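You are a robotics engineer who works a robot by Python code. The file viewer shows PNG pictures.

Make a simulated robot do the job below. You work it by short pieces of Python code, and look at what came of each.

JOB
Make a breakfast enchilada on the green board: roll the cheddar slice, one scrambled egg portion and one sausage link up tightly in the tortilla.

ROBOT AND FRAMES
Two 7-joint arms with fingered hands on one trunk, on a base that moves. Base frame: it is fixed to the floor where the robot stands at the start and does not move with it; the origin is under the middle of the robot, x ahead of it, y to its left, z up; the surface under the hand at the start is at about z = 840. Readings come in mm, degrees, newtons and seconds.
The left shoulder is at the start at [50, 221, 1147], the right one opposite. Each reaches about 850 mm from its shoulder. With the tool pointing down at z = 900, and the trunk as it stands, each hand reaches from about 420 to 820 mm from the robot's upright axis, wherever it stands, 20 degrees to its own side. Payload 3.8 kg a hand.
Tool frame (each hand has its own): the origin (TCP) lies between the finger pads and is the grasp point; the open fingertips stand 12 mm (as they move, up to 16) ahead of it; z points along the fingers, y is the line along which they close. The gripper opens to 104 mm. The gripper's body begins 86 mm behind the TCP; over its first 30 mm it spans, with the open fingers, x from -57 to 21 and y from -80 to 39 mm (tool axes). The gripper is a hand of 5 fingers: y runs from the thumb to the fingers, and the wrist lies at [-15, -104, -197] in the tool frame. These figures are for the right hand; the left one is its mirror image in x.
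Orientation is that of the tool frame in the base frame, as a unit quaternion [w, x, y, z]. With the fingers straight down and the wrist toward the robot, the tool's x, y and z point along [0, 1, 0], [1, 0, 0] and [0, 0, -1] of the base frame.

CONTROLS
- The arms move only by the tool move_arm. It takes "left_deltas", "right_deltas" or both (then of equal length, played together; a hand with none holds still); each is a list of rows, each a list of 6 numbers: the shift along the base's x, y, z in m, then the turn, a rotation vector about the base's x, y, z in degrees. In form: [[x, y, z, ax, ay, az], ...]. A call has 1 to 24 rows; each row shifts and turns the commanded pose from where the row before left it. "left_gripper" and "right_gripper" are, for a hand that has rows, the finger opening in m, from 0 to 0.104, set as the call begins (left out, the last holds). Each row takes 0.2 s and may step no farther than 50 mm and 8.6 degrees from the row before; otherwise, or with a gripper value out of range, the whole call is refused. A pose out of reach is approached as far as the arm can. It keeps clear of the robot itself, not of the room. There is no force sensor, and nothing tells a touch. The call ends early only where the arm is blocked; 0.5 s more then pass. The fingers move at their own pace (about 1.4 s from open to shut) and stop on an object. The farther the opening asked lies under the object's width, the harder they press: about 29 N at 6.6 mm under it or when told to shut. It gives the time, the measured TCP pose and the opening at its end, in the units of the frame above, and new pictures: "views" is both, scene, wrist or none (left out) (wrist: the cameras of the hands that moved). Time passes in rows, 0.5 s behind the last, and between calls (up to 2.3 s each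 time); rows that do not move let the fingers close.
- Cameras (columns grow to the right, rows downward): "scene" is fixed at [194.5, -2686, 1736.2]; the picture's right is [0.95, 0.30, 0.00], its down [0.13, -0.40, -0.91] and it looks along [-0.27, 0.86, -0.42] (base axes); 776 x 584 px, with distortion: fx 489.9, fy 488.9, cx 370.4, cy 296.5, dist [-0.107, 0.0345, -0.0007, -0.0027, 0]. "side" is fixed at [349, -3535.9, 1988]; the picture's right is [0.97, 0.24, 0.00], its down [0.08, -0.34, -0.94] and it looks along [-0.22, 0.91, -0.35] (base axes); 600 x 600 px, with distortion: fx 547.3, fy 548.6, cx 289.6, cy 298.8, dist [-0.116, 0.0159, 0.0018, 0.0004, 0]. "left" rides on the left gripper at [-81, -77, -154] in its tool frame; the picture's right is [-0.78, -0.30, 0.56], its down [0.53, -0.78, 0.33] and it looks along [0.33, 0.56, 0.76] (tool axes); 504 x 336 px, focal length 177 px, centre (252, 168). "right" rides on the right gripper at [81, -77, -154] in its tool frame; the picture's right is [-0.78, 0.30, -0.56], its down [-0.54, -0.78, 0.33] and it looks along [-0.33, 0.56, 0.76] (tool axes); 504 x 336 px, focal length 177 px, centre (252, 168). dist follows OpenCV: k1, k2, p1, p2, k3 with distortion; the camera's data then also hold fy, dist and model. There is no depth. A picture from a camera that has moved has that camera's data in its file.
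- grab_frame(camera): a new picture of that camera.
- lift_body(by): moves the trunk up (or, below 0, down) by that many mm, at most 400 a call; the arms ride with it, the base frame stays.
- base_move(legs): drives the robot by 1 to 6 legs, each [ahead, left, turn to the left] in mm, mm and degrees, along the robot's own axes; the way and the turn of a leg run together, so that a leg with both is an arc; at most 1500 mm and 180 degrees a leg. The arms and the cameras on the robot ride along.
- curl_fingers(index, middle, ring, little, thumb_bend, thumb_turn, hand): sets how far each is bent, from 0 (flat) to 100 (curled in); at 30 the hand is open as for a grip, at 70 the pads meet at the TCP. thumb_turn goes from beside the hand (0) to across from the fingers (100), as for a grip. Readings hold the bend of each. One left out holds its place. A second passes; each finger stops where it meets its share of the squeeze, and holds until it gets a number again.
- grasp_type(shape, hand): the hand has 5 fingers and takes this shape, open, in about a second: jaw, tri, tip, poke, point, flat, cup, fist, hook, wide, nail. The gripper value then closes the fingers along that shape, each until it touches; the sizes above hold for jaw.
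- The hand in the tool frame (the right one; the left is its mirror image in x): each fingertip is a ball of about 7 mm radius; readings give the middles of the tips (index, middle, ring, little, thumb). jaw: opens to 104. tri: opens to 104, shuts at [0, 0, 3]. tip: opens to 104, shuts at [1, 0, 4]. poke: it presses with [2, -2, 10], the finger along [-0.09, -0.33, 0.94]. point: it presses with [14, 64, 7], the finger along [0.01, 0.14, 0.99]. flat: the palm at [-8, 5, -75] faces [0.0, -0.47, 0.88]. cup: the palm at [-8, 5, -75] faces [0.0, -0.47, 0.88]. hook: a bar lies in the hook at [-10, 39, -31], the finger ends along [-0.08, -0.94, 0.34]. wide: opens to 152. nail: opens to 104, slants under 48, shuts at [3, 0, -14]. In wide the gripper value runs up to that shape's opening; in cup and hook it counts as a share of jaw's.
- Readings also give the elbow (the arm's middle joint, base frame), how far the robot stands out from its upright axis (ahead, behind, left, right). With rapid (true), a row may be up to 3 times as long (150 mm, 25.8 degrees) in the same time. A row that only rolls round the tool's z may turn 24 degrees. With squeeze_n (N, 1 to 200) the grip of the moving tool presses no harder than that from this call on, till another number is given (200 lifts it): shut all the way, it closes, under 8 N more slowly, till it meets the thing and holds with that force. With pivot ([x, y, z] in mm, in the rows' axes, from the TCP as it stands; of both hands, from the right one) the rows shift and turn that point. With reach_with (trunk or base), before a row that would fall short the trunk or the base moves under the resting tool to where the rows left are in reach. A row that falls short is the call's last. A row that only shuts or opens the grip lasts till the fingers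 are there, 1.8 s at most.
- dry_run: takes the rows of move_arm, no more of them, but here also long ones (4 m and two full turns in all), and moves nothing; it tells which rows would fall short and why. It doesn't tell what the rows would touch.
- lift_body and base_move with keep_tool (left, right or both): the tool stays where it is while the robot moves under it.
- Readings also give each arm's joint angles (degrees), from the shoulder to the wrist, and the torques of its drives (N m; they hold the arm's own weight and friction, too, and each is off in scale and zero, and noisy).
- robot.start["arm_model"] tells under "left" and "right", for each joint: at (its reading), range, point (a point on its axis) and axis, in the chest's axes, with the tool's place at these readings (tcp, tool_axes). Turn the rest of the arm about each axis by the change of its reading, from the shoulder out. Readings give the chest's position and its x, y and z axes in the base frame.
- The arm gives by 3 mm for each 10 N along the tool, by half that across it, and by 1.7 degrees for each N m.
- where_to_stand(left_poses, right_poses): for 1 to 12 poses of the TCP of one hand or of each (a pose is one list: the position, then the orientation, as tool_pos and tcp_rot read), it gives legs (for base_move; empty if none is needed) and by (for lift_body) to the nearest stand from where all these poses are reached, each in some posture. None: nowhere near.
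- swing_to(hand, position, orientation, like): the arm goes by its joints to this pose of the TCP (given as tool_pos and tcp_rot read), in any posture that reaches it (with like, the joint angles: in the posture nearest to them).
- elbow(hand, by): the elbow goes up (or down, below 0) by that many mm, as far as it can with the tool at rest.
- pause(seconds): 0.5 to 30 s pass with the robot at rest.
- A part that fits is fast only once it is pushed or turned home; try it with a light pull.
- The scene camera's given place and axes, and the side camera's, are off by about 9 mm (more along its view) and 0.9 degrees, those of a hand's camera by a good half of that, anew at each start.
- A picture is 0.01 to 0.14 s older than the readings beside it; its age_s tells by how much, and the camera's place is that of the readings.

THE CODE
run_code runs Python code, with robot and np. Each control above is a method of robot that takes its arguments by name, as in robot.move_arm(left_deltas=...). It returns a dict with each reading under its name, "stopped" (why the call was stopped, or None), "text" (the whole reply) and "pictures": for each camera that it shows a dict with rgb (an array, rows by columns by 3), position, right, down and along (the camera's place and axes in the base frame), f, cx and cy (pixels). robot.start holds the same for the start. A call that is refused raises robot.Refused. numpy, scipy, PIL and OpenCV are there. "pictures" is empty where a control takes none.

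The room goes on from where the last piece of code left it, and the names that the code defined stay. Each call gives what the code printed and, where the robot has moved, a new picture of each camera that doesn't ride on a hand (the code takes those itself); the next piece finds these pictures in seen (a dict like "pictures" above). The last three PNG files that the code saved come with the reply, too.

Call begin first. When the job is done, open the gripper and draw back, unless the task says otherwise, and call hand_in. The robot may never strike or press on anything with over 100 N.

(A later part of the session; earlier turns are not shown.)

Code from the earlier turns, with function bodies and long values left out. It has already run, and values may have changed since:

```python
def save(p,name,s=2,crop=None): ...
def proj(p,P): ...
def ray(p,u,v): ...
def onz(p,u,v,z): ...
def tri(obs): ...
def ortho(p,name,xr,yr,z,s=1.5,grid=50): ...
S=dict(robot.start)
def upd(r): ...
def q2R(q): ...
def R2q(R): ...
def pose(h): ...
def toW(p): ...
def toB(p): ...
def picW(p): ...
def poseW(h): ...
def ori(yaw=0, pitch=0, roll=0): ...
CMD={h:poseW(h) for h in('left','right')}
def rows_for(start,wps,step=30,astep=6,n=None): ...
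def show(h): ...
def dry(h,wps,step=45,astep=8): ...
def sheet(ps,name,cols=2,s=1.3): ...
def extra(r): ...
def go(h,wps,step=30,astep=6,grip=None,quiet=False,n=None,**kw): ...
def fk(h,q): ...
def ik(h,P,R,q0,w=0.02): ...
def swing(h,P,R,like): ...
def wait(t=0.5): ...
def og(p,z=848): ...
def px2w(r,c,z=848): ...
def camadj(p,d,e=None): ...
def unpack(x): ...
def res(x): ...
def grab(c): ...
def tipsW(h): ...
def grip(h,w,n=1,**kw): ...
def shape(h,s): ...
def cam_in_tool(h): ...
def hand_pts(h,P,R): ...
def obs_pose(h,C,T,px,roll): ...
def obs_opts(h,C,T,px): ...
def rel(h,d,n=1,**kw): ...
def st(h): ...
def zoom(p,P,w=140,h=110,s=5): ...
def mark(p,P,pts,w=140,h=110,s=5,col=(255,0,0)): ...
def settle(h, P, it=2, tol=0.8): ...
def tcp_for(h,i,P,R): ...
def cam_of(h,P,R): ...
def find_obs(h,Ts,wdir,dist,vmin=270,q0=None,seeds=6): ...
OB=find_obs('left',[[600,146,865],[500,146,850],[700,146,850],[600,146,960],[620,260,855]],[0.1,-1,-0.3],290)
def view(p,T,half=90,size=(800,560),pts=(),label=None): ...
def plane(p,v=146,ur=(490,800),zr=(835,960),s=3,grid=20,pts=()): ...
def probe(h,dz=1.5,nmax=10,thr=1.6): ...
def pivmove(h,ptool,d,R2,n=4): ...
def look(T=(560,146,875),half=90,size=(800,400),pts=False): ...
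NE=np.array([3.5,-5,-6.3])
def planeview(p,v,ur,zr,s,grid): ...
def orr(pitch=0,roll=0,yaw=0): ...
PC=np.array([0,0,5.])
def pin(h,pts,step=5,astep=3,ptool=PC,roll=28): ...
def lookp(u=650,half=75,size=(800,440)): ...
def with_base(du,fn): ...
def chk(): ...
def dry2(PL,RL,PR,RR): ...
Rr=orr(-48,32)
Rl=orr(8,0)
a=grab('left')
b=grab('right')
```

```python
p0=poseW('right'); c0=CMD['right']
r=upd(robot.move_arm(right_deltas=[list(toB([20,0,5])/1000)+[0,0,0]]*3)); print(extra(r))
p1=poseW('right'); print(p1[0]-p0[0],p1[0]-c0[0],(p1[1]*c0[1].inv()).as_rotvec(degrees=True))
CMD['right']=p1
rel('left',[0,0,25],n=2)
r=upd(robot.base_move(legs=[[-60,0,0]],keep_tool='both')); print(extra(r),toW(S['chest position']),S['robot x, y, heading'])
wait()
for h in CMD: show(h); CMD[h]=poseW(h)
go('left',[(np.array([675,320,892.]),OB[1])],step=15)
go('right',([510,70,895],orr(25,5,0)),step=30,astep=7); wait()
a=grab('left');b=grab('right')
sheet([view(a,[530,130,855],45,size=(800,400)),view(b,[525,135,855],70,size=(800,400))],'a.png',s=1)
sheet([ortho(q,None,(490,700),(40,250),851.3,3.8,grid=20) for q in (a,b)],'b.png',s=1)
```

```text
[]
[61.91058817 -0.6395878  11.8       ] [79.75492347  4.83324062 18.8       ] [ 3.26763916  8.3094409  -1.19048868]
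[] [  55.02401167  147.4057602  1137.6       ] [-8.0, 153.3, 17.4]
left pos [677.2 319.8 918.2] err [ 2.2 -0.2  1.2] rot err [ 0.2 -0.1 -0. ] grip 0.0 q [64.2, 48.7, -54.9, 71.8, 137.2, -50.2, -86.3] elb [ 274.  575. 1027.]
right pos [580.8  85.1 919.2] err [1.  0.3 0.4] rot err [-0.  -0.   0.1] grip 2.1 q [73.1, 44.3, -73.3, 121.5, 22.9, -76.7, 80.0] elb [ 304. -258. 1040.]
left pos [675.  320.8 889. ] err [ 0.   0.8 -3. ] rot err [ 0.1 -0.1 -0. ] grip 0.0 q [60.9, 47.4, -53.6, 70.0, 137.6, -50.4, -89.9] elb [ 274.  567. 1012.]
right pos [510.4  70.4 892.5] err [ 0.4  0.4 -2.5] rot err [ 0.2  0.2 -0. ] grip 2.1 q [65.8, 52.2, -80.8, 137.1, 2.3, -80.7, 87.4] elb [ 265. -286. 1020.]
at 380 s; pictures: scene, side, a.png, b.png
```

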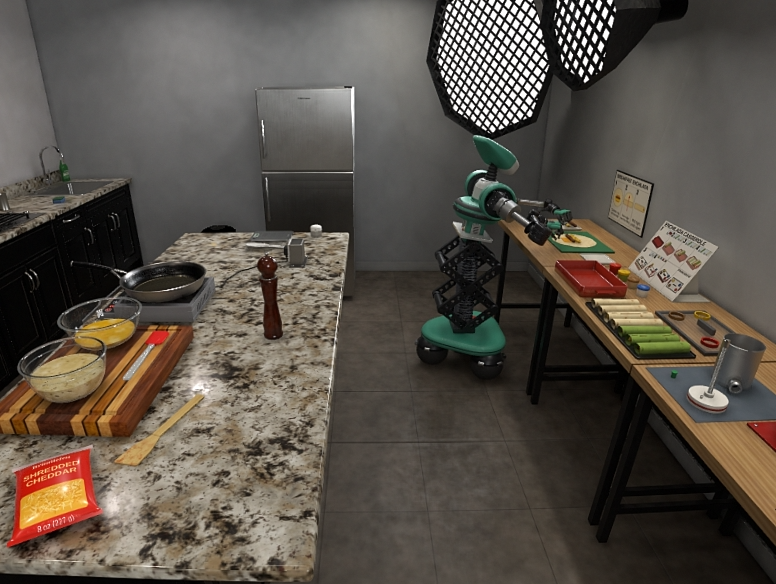

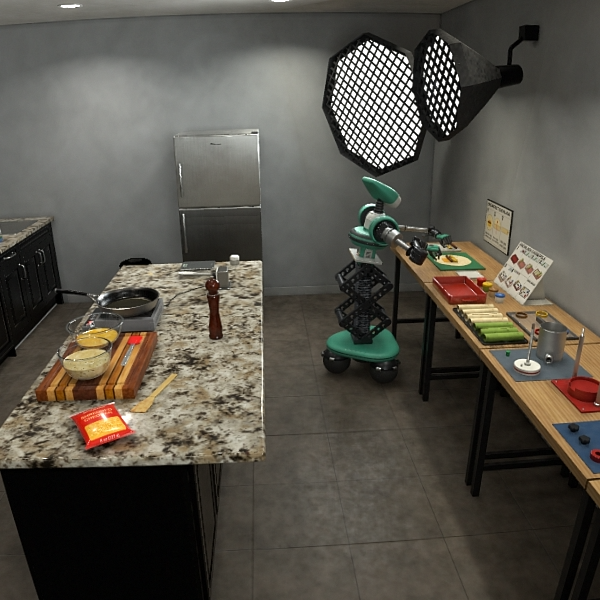

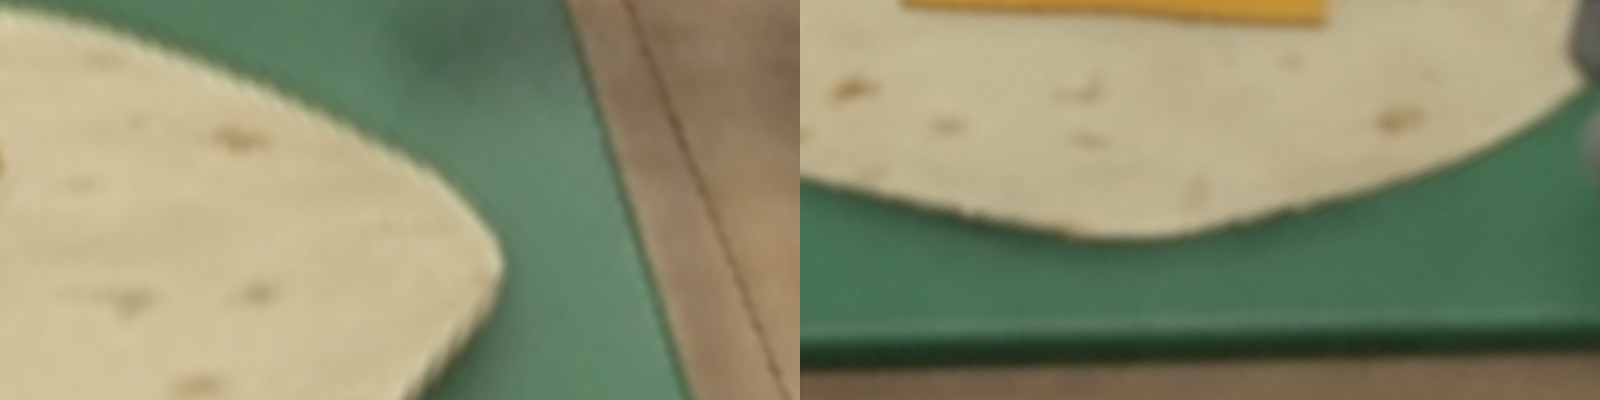

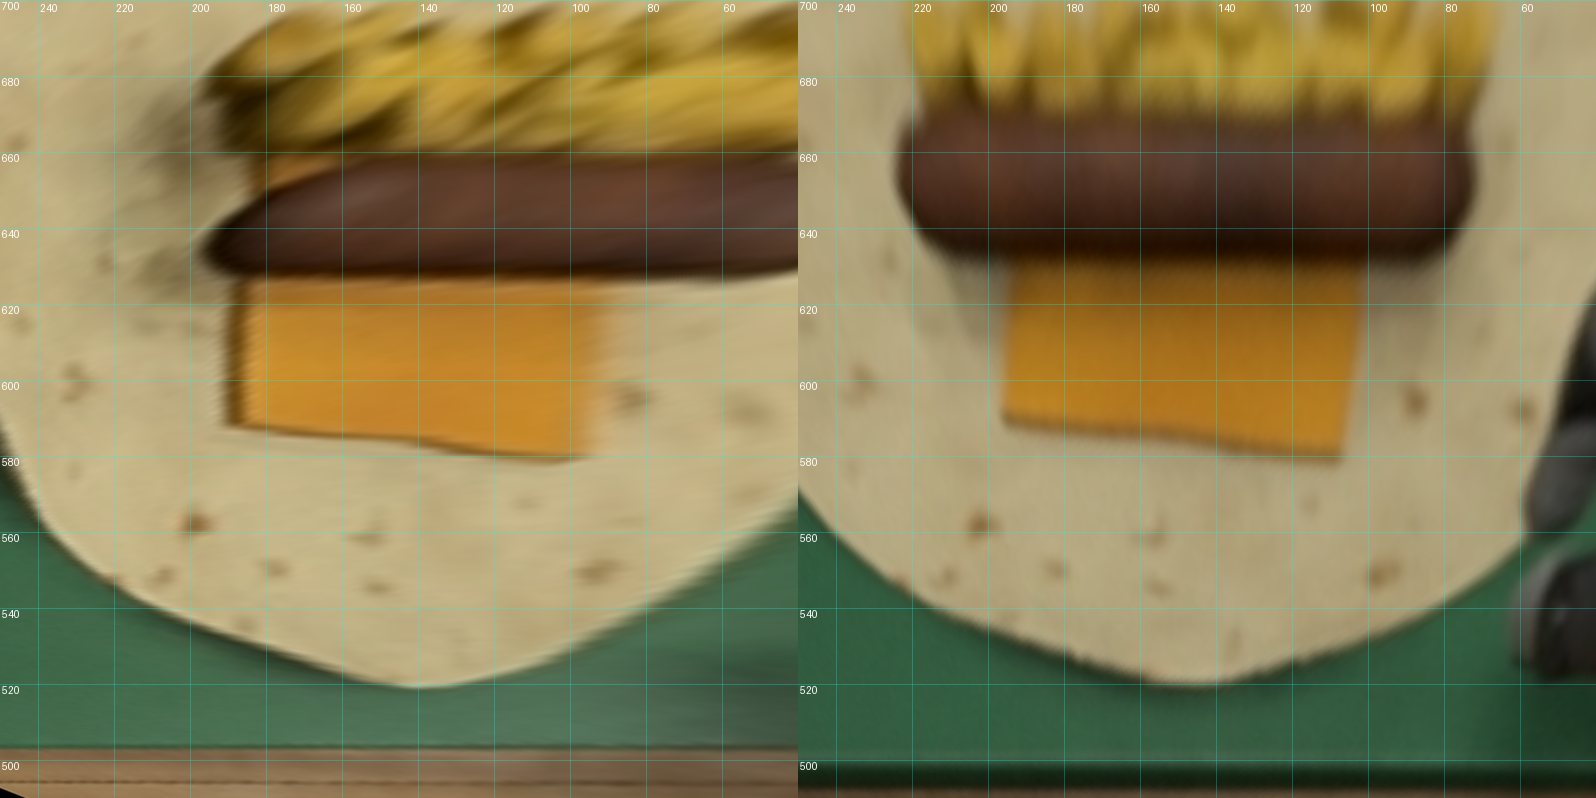

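```python
go('right',([555,122,915],ori(pitch=8)),step=25,astep=6)
grip('right',84,squeeze_n=20); wait()
r=upd(robot.curl_fingers(hand='right',index=5)); print(extra(r),S['right_bend'],S['right_fingertips'])
Rn=ori(pitch=2)
go('right',(tcp_for('right',4,[511,122,880],Rn),Rn),step=15)
go('right',(tcp_for('right',4,[511,122,865],Rn),Rn),step=5); print(tipsW('right')[[0,4]])
for i in range(3):
    rel('right',[0,0,-1.7]); st('right')
print(tipsW('right')[[0,4]])
sheet(look((540,122,870),70,(800,480),True),'b.png',s=1)
```

```text
right pos [558.4 120.4 913.4] err [ 3.4 -1.6 -1.6] rot err [ 0.3  0.1 -0.1] grip 2.1 q [75.4, 32.5, -72.6, 116.2, 29.7, -90.9, 73.9] elb [ 339. -205. 1033.]
[] [20.0, 93.0, 95.0, 96.0, 40.0, 98.0] [[9.1, 72.0, -3.7], [-7.9, -4.0, -47.2], [-24.3, -6.4, -55.4], [-36.2, -7.6, -62.4], [-0.4, -49.6, 3.2]]
right pos [562.  123.8 883.3] err [ 1.6  1.4 -1.6] rot err [-0.1 -0.2 -0.1] grip 120.4 q [74.7, 30.8, -73.5, 110.5, 33.9, -88.7, 72.0] elb [ 338. -197. 1028.]
right pos [560.5 122.5 869.8] err [ 0.   0.1 -0.1] rot err [ 0.1 -0.2  0.1] grip 130.6 q [73.4, 31.0, -74.3, 110.3, 32.3, -87.5, 72.5] elb [ 339. -198. 1023.]
[[652.4729932  133.7121545  894.30198285]
 [511.03704654 121.98282217 864.6775714 ]]
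cmd [560.5 122.4 868.2] pos [560.2 123.4 869.2] w 130.2 tipz [885.2 909.2 917.3 924.3 857.2] tq [13.44, 0.39, 8.45, 1.63, -0.98, 0.11, -0.11]
cmd [560.5 122.4 866.5] pos [560.6 123.8 866.5] w 130.2 tipz [882.5 906.5 914.6 921.6 854.5] tq [13.08, -0.5, 8.39, 1.0, -0.96, 0.2, -0.16]
cmd [560.5 122.4 864.8] pos [560.3 123.5 864.1] w 130.1 tipz [880.1 904.1 912.2 919.2 852.1] tq [13.01, 0.31, 8.13, 1.5, -0.82, 0.02, -0.16]
[[651.65217756 134.44590909 887.11542472]
 [510.81911493 122.98585165 859.05770646]]
at 388 s; pictures: scene, side, b.png
```

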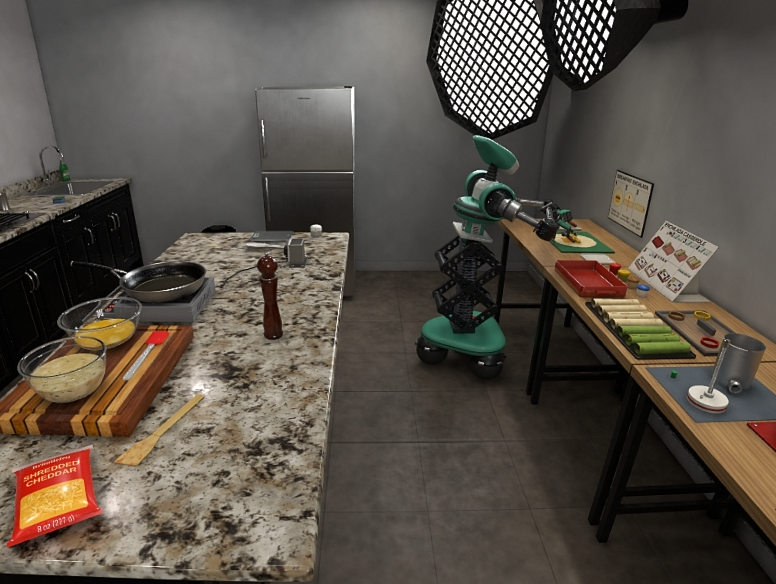

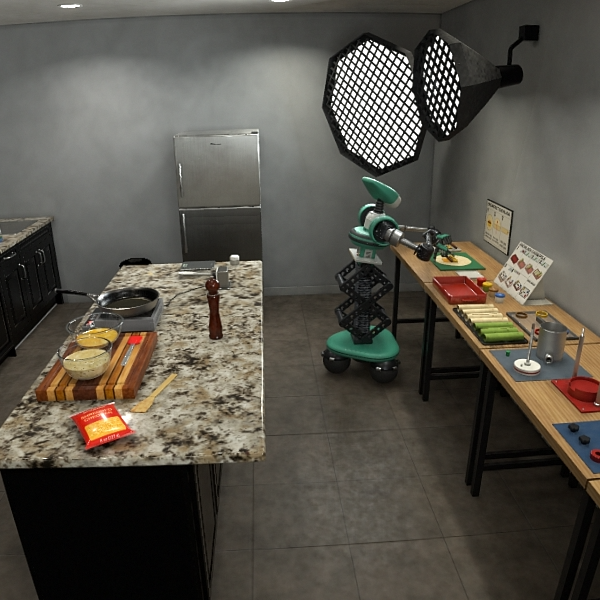

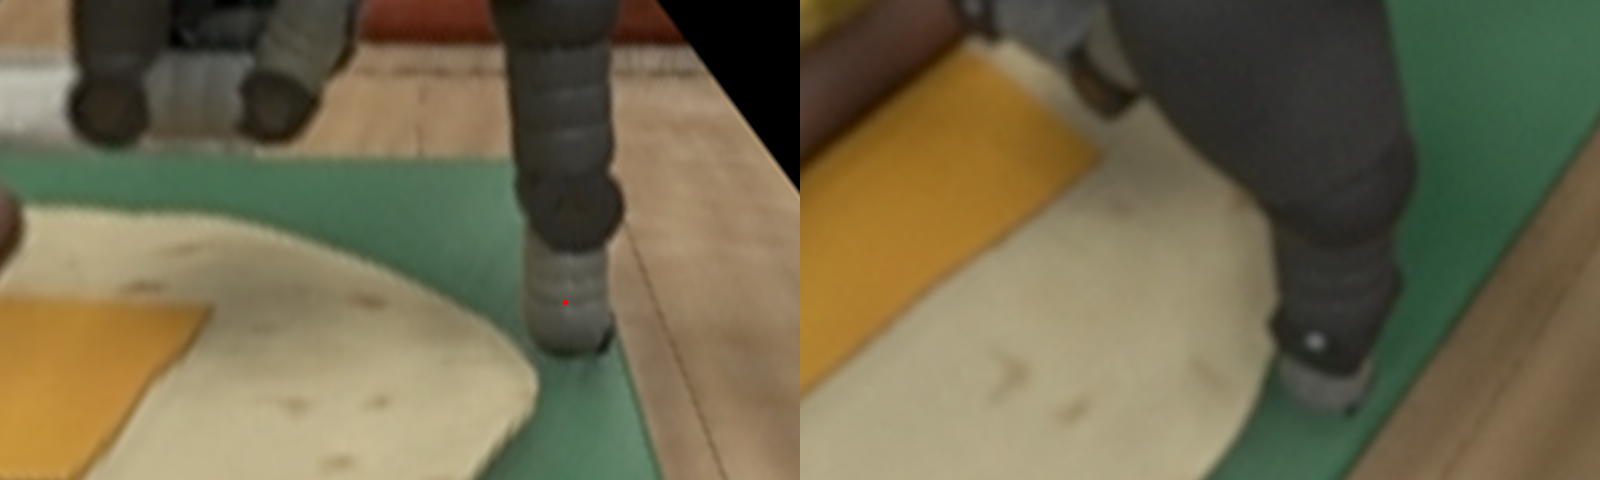

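```python
TC=np.array(S['right_fingertips'][4])+[0,0,2]
ims=[]
rel('right',[12,0,0],n=6); print(tipsW('right')[4],S['right_joint torques']); ims+=look((545,122,870),70,(800,400),True)
pivmove('right',TC,[4,0,5],ori(pitch=20),6); print(tipsW('right')[4]); ims+=look((545,122,870),70,(800,400),True)
sheet(ims,'b.png',s=1)
```

```text
[524.26183891 121.3377993  858.05662944] [13.85, -0.44, 8.49, 0.81, -0.82, 0.05, -0.19]
[528.45339542 123.60282723 863.60546206]
at 391 s; pictures: scene, side, b.png
```

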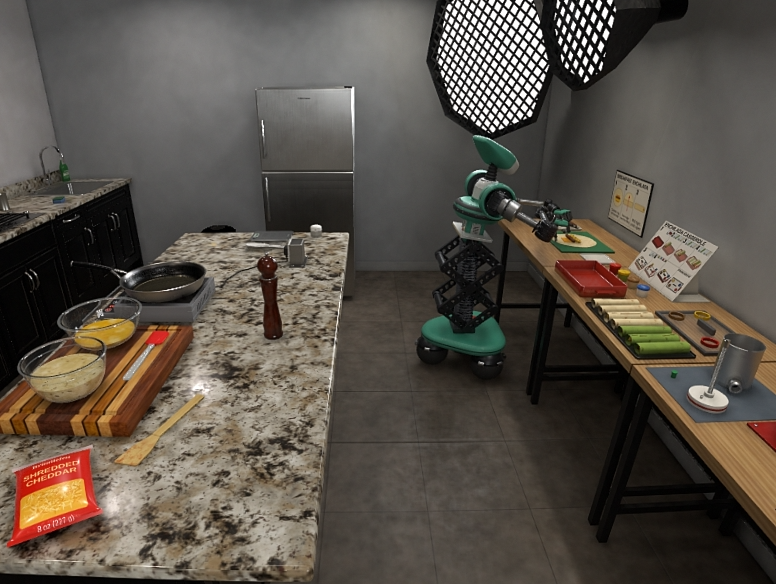

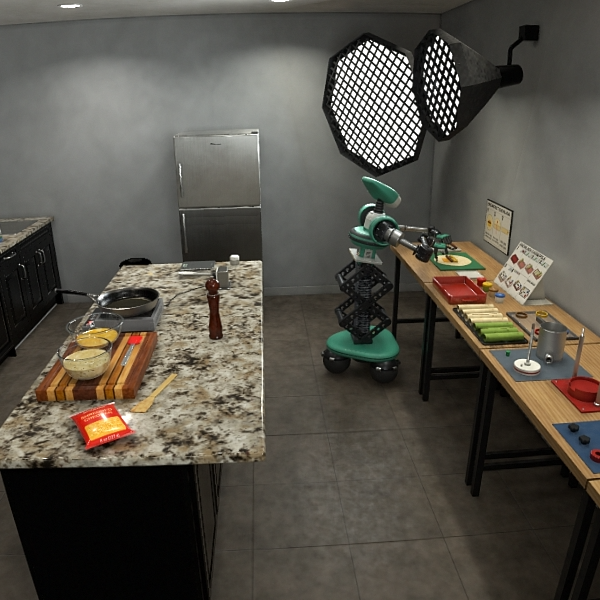

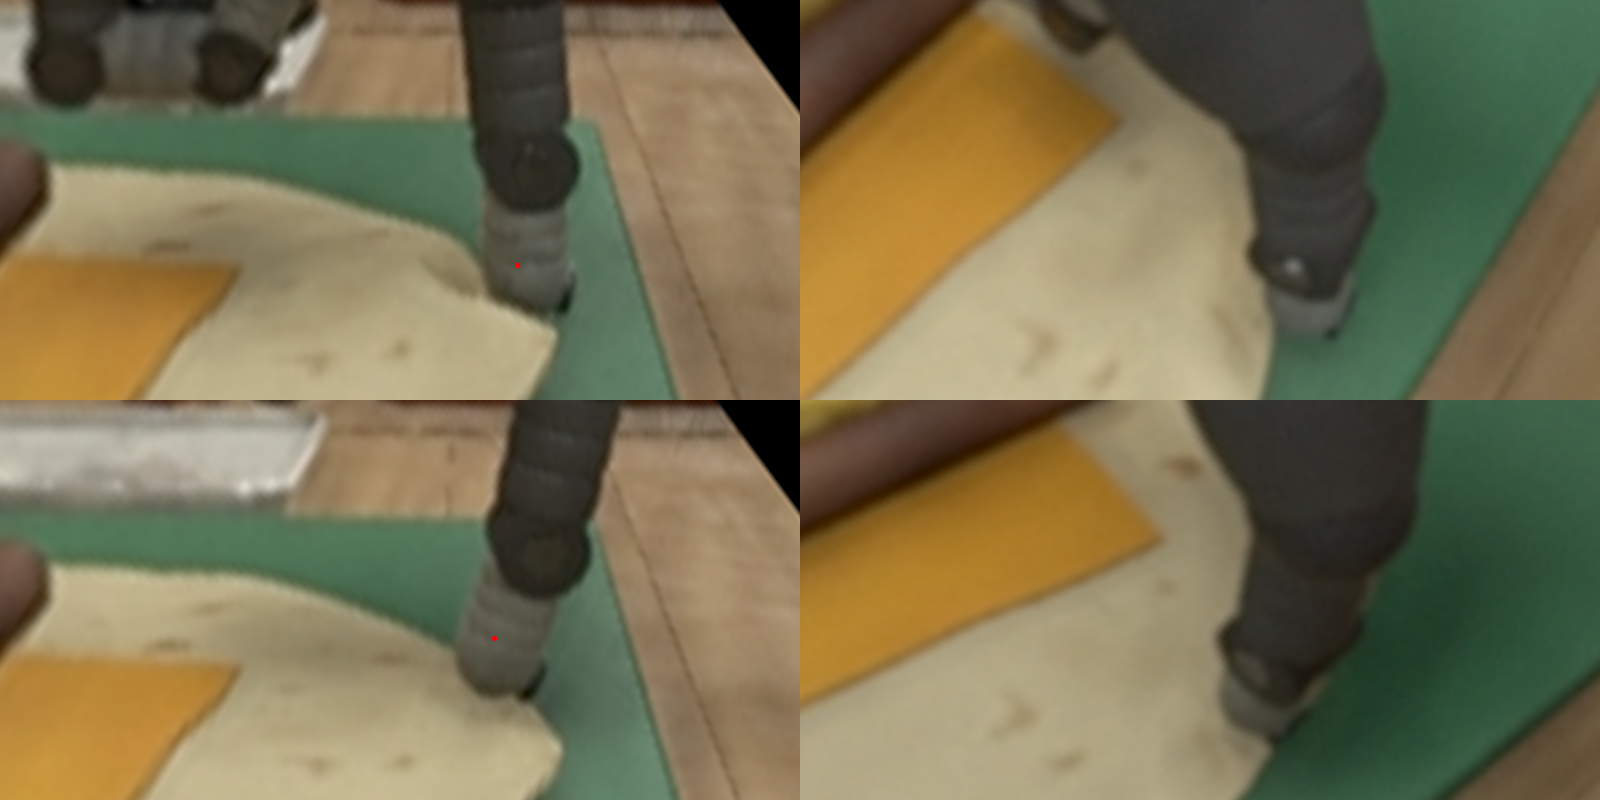

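```python
rel('right',[-4,0,14],n=3); rel('right',[-10,0,20],n=2)
shape('right','nail'); grip('right',32,squeeze_n=20); wait(); print(S['right_fingertips'])
Rn=ori(pitch=4)
go('right',(tcp_for('right',4,[512,124,885],Rn),Rn),step=15)
go('right',(tcp_for('right',4,[512,124,867],Rn),Rn),step=5); print(tipsW('right')[[0,4]])
for i in range(7):
    rel('right',[0,0,-1.5]); st('right')
    if poseW('right')[0][2]-CMD['right'][0][2]>1.0 and tipsW('right')[4][2]<861: break
print(tipsW('right')[[0,4]])
sheet(look((540,124,870),70,(800,480),True),'b.png',s=1)
```

```text
[[1.8, 22.7, -13.4], [-8.8, -4.8, -47.4], [-25.0, -7.5, -55.1], [-36.2, -7.6, -62.4], [1.9, -23.8, -14.8]]
right pos [537.8 122.1 870. ] err [ 1.1 -0.  -1.9] rot err [-0.2  0.2  0. ] grip 31.7 q [71.2, 32.6, -74.5, 116.2, 28.9, -90.0, 75.1] elb [ 329. -204. 1016.]
right pos [537.3 122.5 854. ] err [0.5 0.4 0.1] rot err [-0.2  0.2  0. ] grip 31.7 q [70.7, 32.8, -76.4, 115.6, 27.5, -88.4, 76.2] elb [ 326. -207. 1010.]
[[559.07649172 124.31080291 868.87983546]
 [512.58670404 124.37934503 867.17251497]]
cmd [536.8 122.1 852.4] pos [536.2 122.6 854.2] w 31.7 tipz [862.1 894.2 901.7 909.  860.3] tq [12.46, -0.49, 8.17, 1.46, -1.01, 0.12, -0.13]
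cmd [536.8 122.1 850.9] pos [536.3 123.1 851.3] w 31.7 tipz [859.2 891.3 898.8 906.1 857.5] tq [12.56, 0.45, 8.07, 1.71, -1.02, 0.03, -0.12]
cmd [536.8 122.1 849.4] pos [536.8 121.5 850.2] w 31.7 tipz [858.1 890.2 897.7 905.  856.4] tq [12.17, -0.47, 8.02, 1.31, -1.02, 0.13, -0.18]
cmd [536.8 122.1 847.9] pos [534.7 121.8 848.9] w 31.7 tipz [856.8 888.9 896.4 903.7 855.1] tq [12.6, 0.34, 8.11, 1.84, -1.02, -0.02, -0.11]
cmd [536.8 122.1 846.4] pos [538.1 122.4 846. ] w 31.7 tipz [853.9 886.  893.5 900.8 853. ] tq [12.42, -0.36, 7.91, 1.39, -0.74, 0.0, -0.17]
cmd [536.8 122.1 844.9] pos [538.  122.7 844.7] w 33.2 tipz [852.6 884.7 892.2 899.5 851.9] tq [11.53, 0.54, 7.3, 1.27, -0.67, 0.04, -0.19]
cmd [536.8 122.1 843.4] pos [538.1 122.9 845. ] w 32.8 tipz [852.9 885.  892.5 899.8 852.2] tq [10.11, 0.16, 6.24, 0.32, -0.57, -0.02, -0.19]
[[559.87504207 124.77790632 859.8570062 ]
 [513.01790151 125.5478926  859.18209901]]
at 403 s; pictures: scene, side, b.png
```

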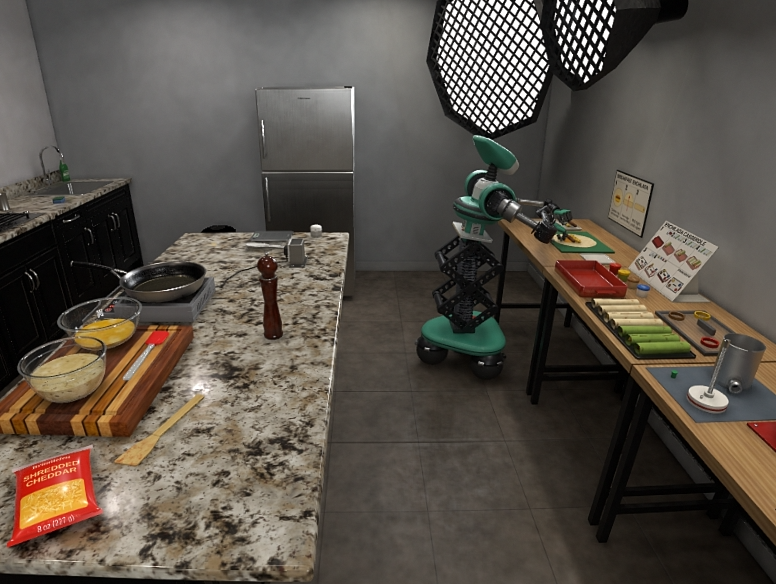

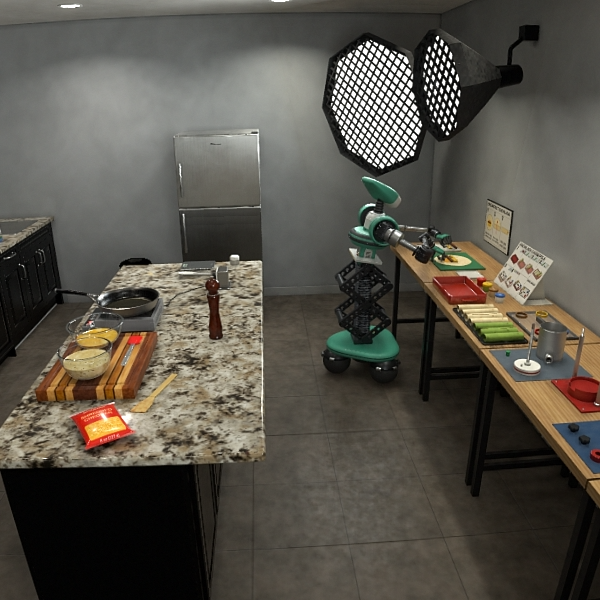

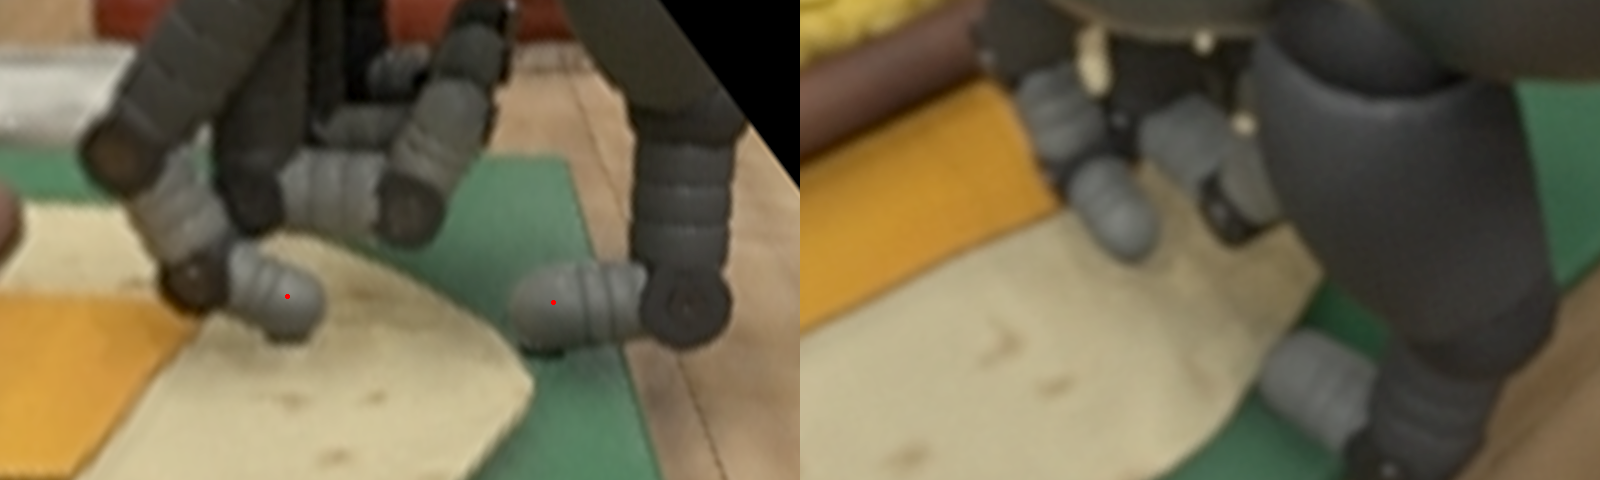

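```python
ims=[]
rel('right',[2,0,1.3]); st('right')
grip('right',22,squeeze_n=5); grip('right',12,squeeze_n=5); print(tipsW('right')[[0,4]]); ims+=look((545,124,870),70,(800,400),True)
rel('right',[2,0,9],n=4); print(tipsW('right')[[0,4]]); ims+=look((545,124,870),70,(800,400),True)
sheet(ims,'b.png',s=1)
```

```text
cmd [538.8 122.1 844.7] pos [539.5 121.7 846.8] w 32.5 tipz [854.7 886.8 894.3 901.6 853.3] tq [11.64, 0.11, 6.89, 0.43, -0.86, 0.08, -0.19]
[[552.02907807 125.30815327 860.98498707]
 [527.17801685 124.69176409 860.91555574]]
[[555.2233398  126.44887053 868.63550116]
 [527.17963935 125.63032798 868.35115414]]
at 407 s; pictures: scene, side, b.png
```

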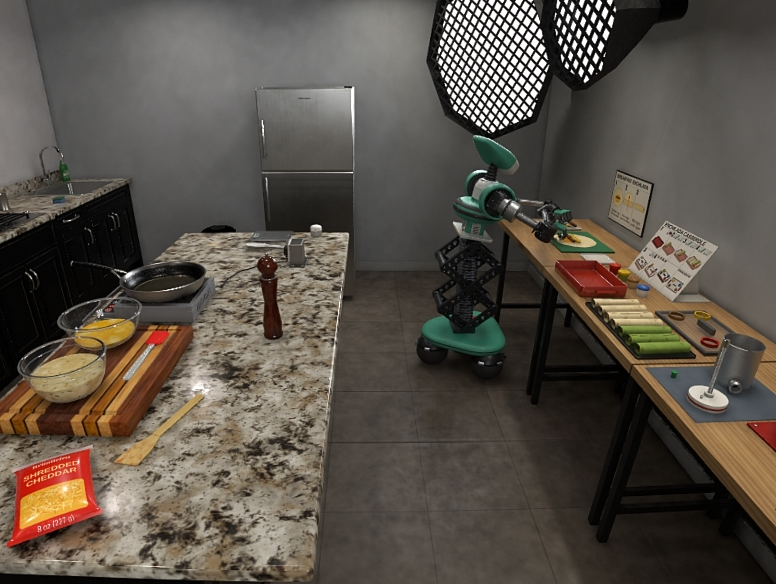

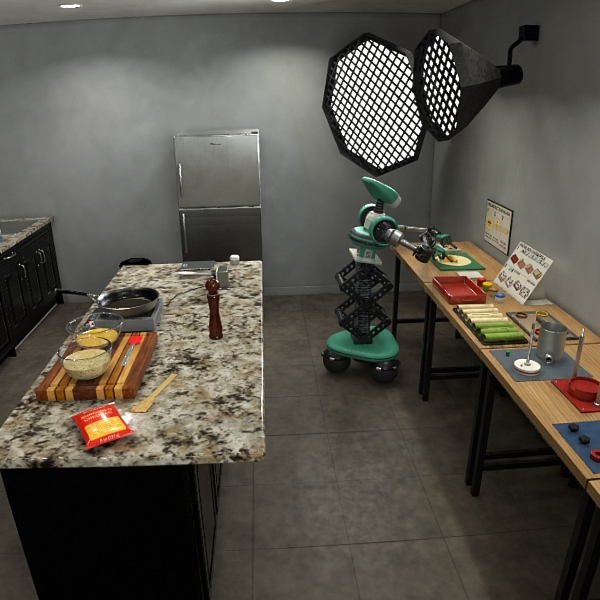

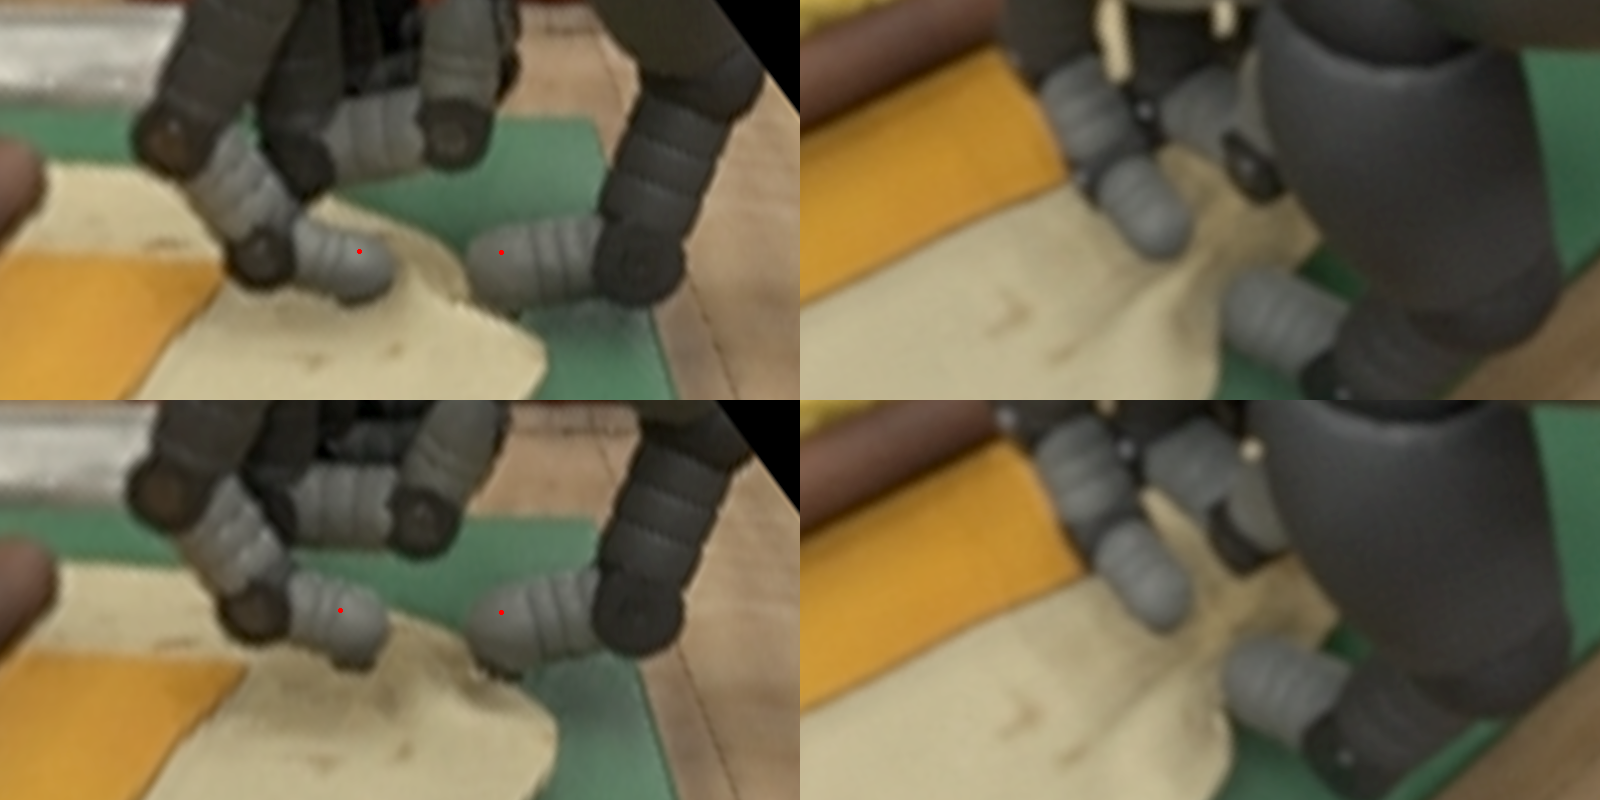

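```python
ims=[]
pivmove('right',NE,[5,0,6],ori(pitch=16),5); print(tipsW('right')[[0,4]]); ims+=look((550,124,870),70,(800,400),True)
pivmove('right',NE,[6,0,5],ori(pitch=26),5); print(tipsW('right')[[0,4]]); ims+=look((550,124,870),70,(800,400),True)
sheet(ims,'b.png',s=1); show('right')
```

```text
[[558.58186681 126.69511801 876.59129591]
 [531.20107455 125.87950461 870.52277141]]
[[560.67340272 126.81971248 885.61852473]
 [534.79721536 125.95755381 874.80743736]]
right pos [553.7 123.  867. ] err [ 0.1  0.9 -0.2] rot err [-0.   0.1  0.1] grip 12.8 q [67.9, 34.9, -84.4, 121.0, -0.9, -85.9, 85.5] elb [ 316. -218. 1003.]
at 409 s; pictures: scene, side, b.png
```

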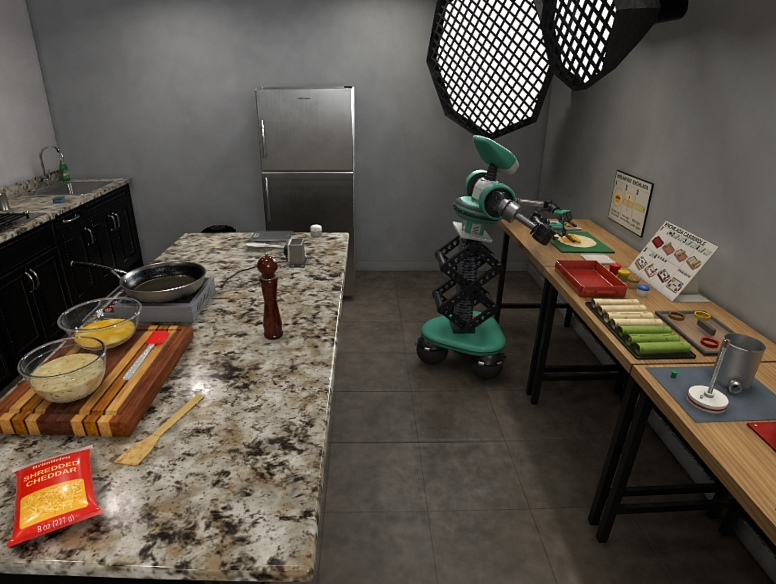

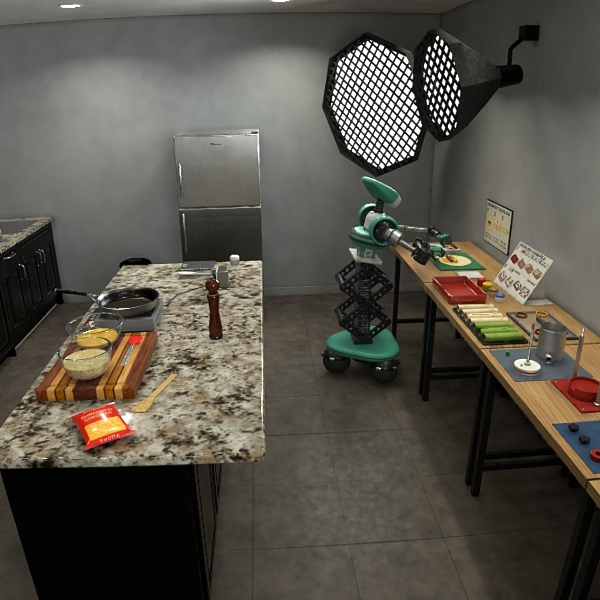

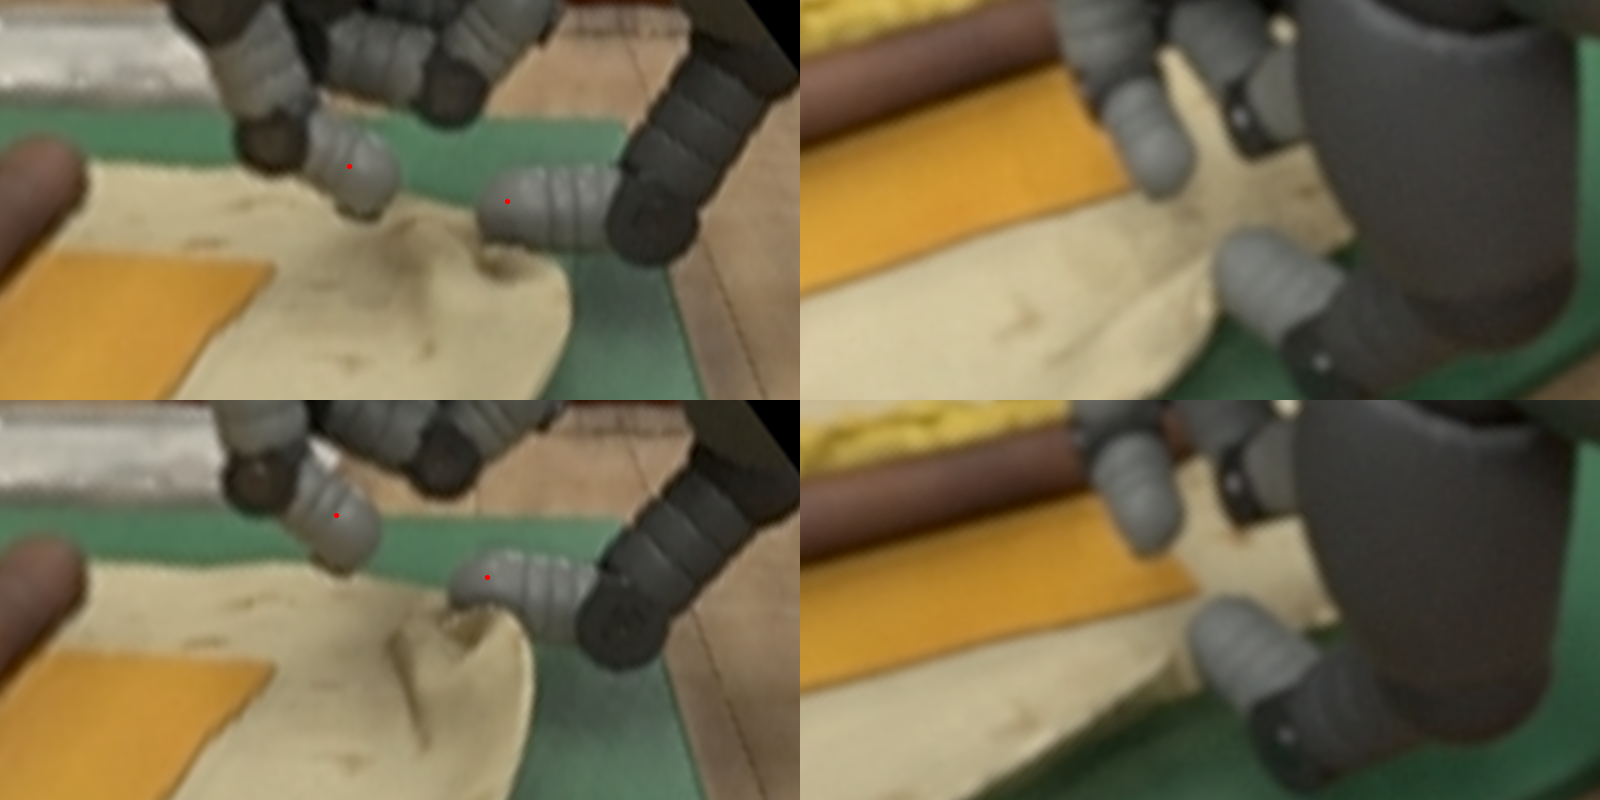

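```python
ims=[]
rel('right',[7,0,1],n=4); print(tipsW('right')[[0,4]]); ims+=look((550,124,870),70,(800,400),True)
rel('right',[3,0,-6],n=4); print(tipsW('right')[[0,4]]); ims+=look((550,124,870),70,(800,400),True)
sheet(ims,'b.png',s=1); show('right')
```

```text
[[567.9188681  126.03803231 885.4010997 ]
 [542.0134027  125.17782135 874.66020125]]
[[570.16463815 126.69145528 881.61852473]
 [544.28845079 125.82929662 870.80743736]]
right pos [563.2 122.9 863. ] err [-0.4  0.8  0.8] rot err [-0.   0.1  0.1] grip 12.8 q [68.7, 34.7, -85.1, 118.8, -0.5, -84.0, 86.0] elb [ 318. -217. 1007.]
at 413 s; pictures: scene, side, b.png
```

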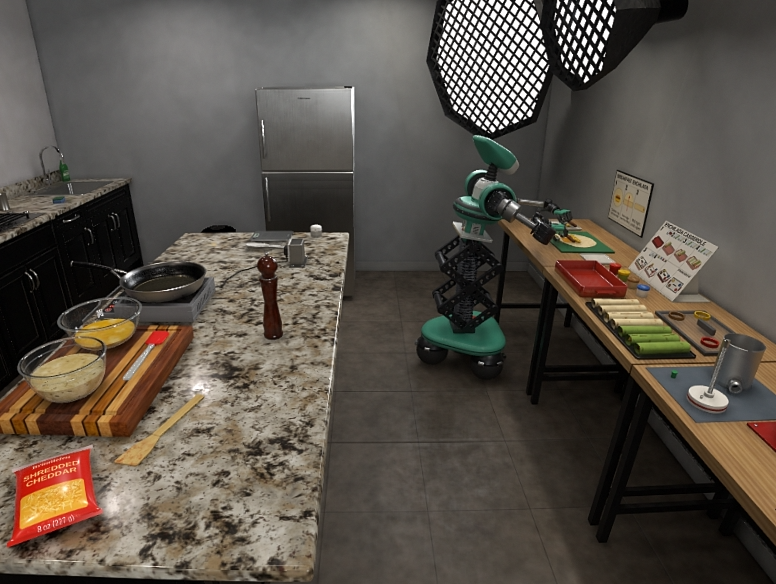

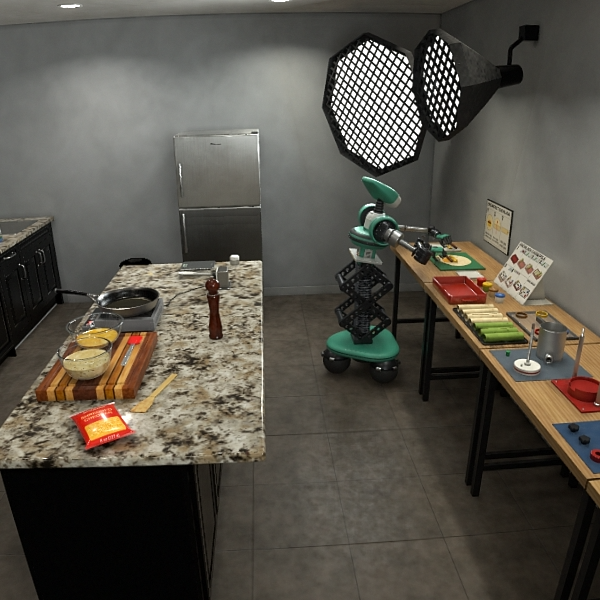

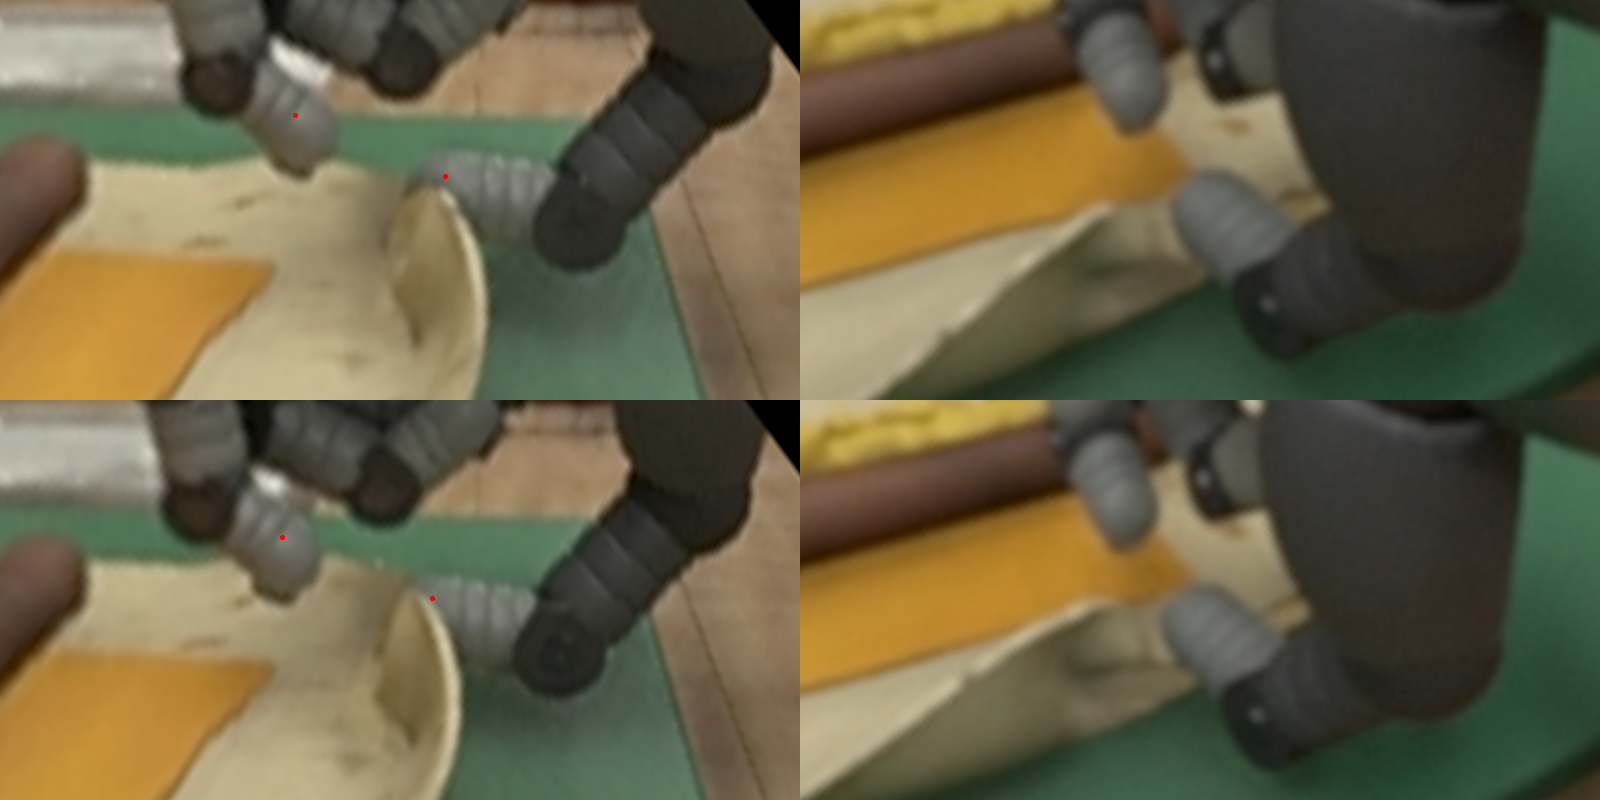

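```python
ims=[]
rel('right',[1,0,-8],n=4); print(tipsW('right')[[0,4]]); ims+=look((550,124,870),70,(800,400),True)
rel('right',[-12,0,0],n=5); print(tipsW('right')[[0,4]]); ims+=look((550,124,870),70,(800,400),True)
rel('right',[-16,0,1],n=5); print(tipsW('right')[[0,4]]); ims+=look((550,124,870),70,(800,400),True)
sheet(ims,'b.png',s=1); show('right')
```

```text
[[569.50596036 125.75318467 875.5010997 ]
 [543.60049496 124.89297371 864.76020125]]
[[561.89690356 126.5383457  876.60462212]
 [537.36403918 124.41165149 867.84815381]]
[[543.4754232  126.60786197 876.68077189]
 [510.77350381 126.19882767 863.70590545]]
right pos [536.4 122.8 858.1] err [-0.2  0.7  2.9] rot err [0.1 0.4 0.1] grip 21.8 q [66.4, 35.6, -85.7, 123.2, -2.8, -87.3, 86.7] elb [ 310. -218.  997.]
at 418 s; pictures: scene, side, b.png
```

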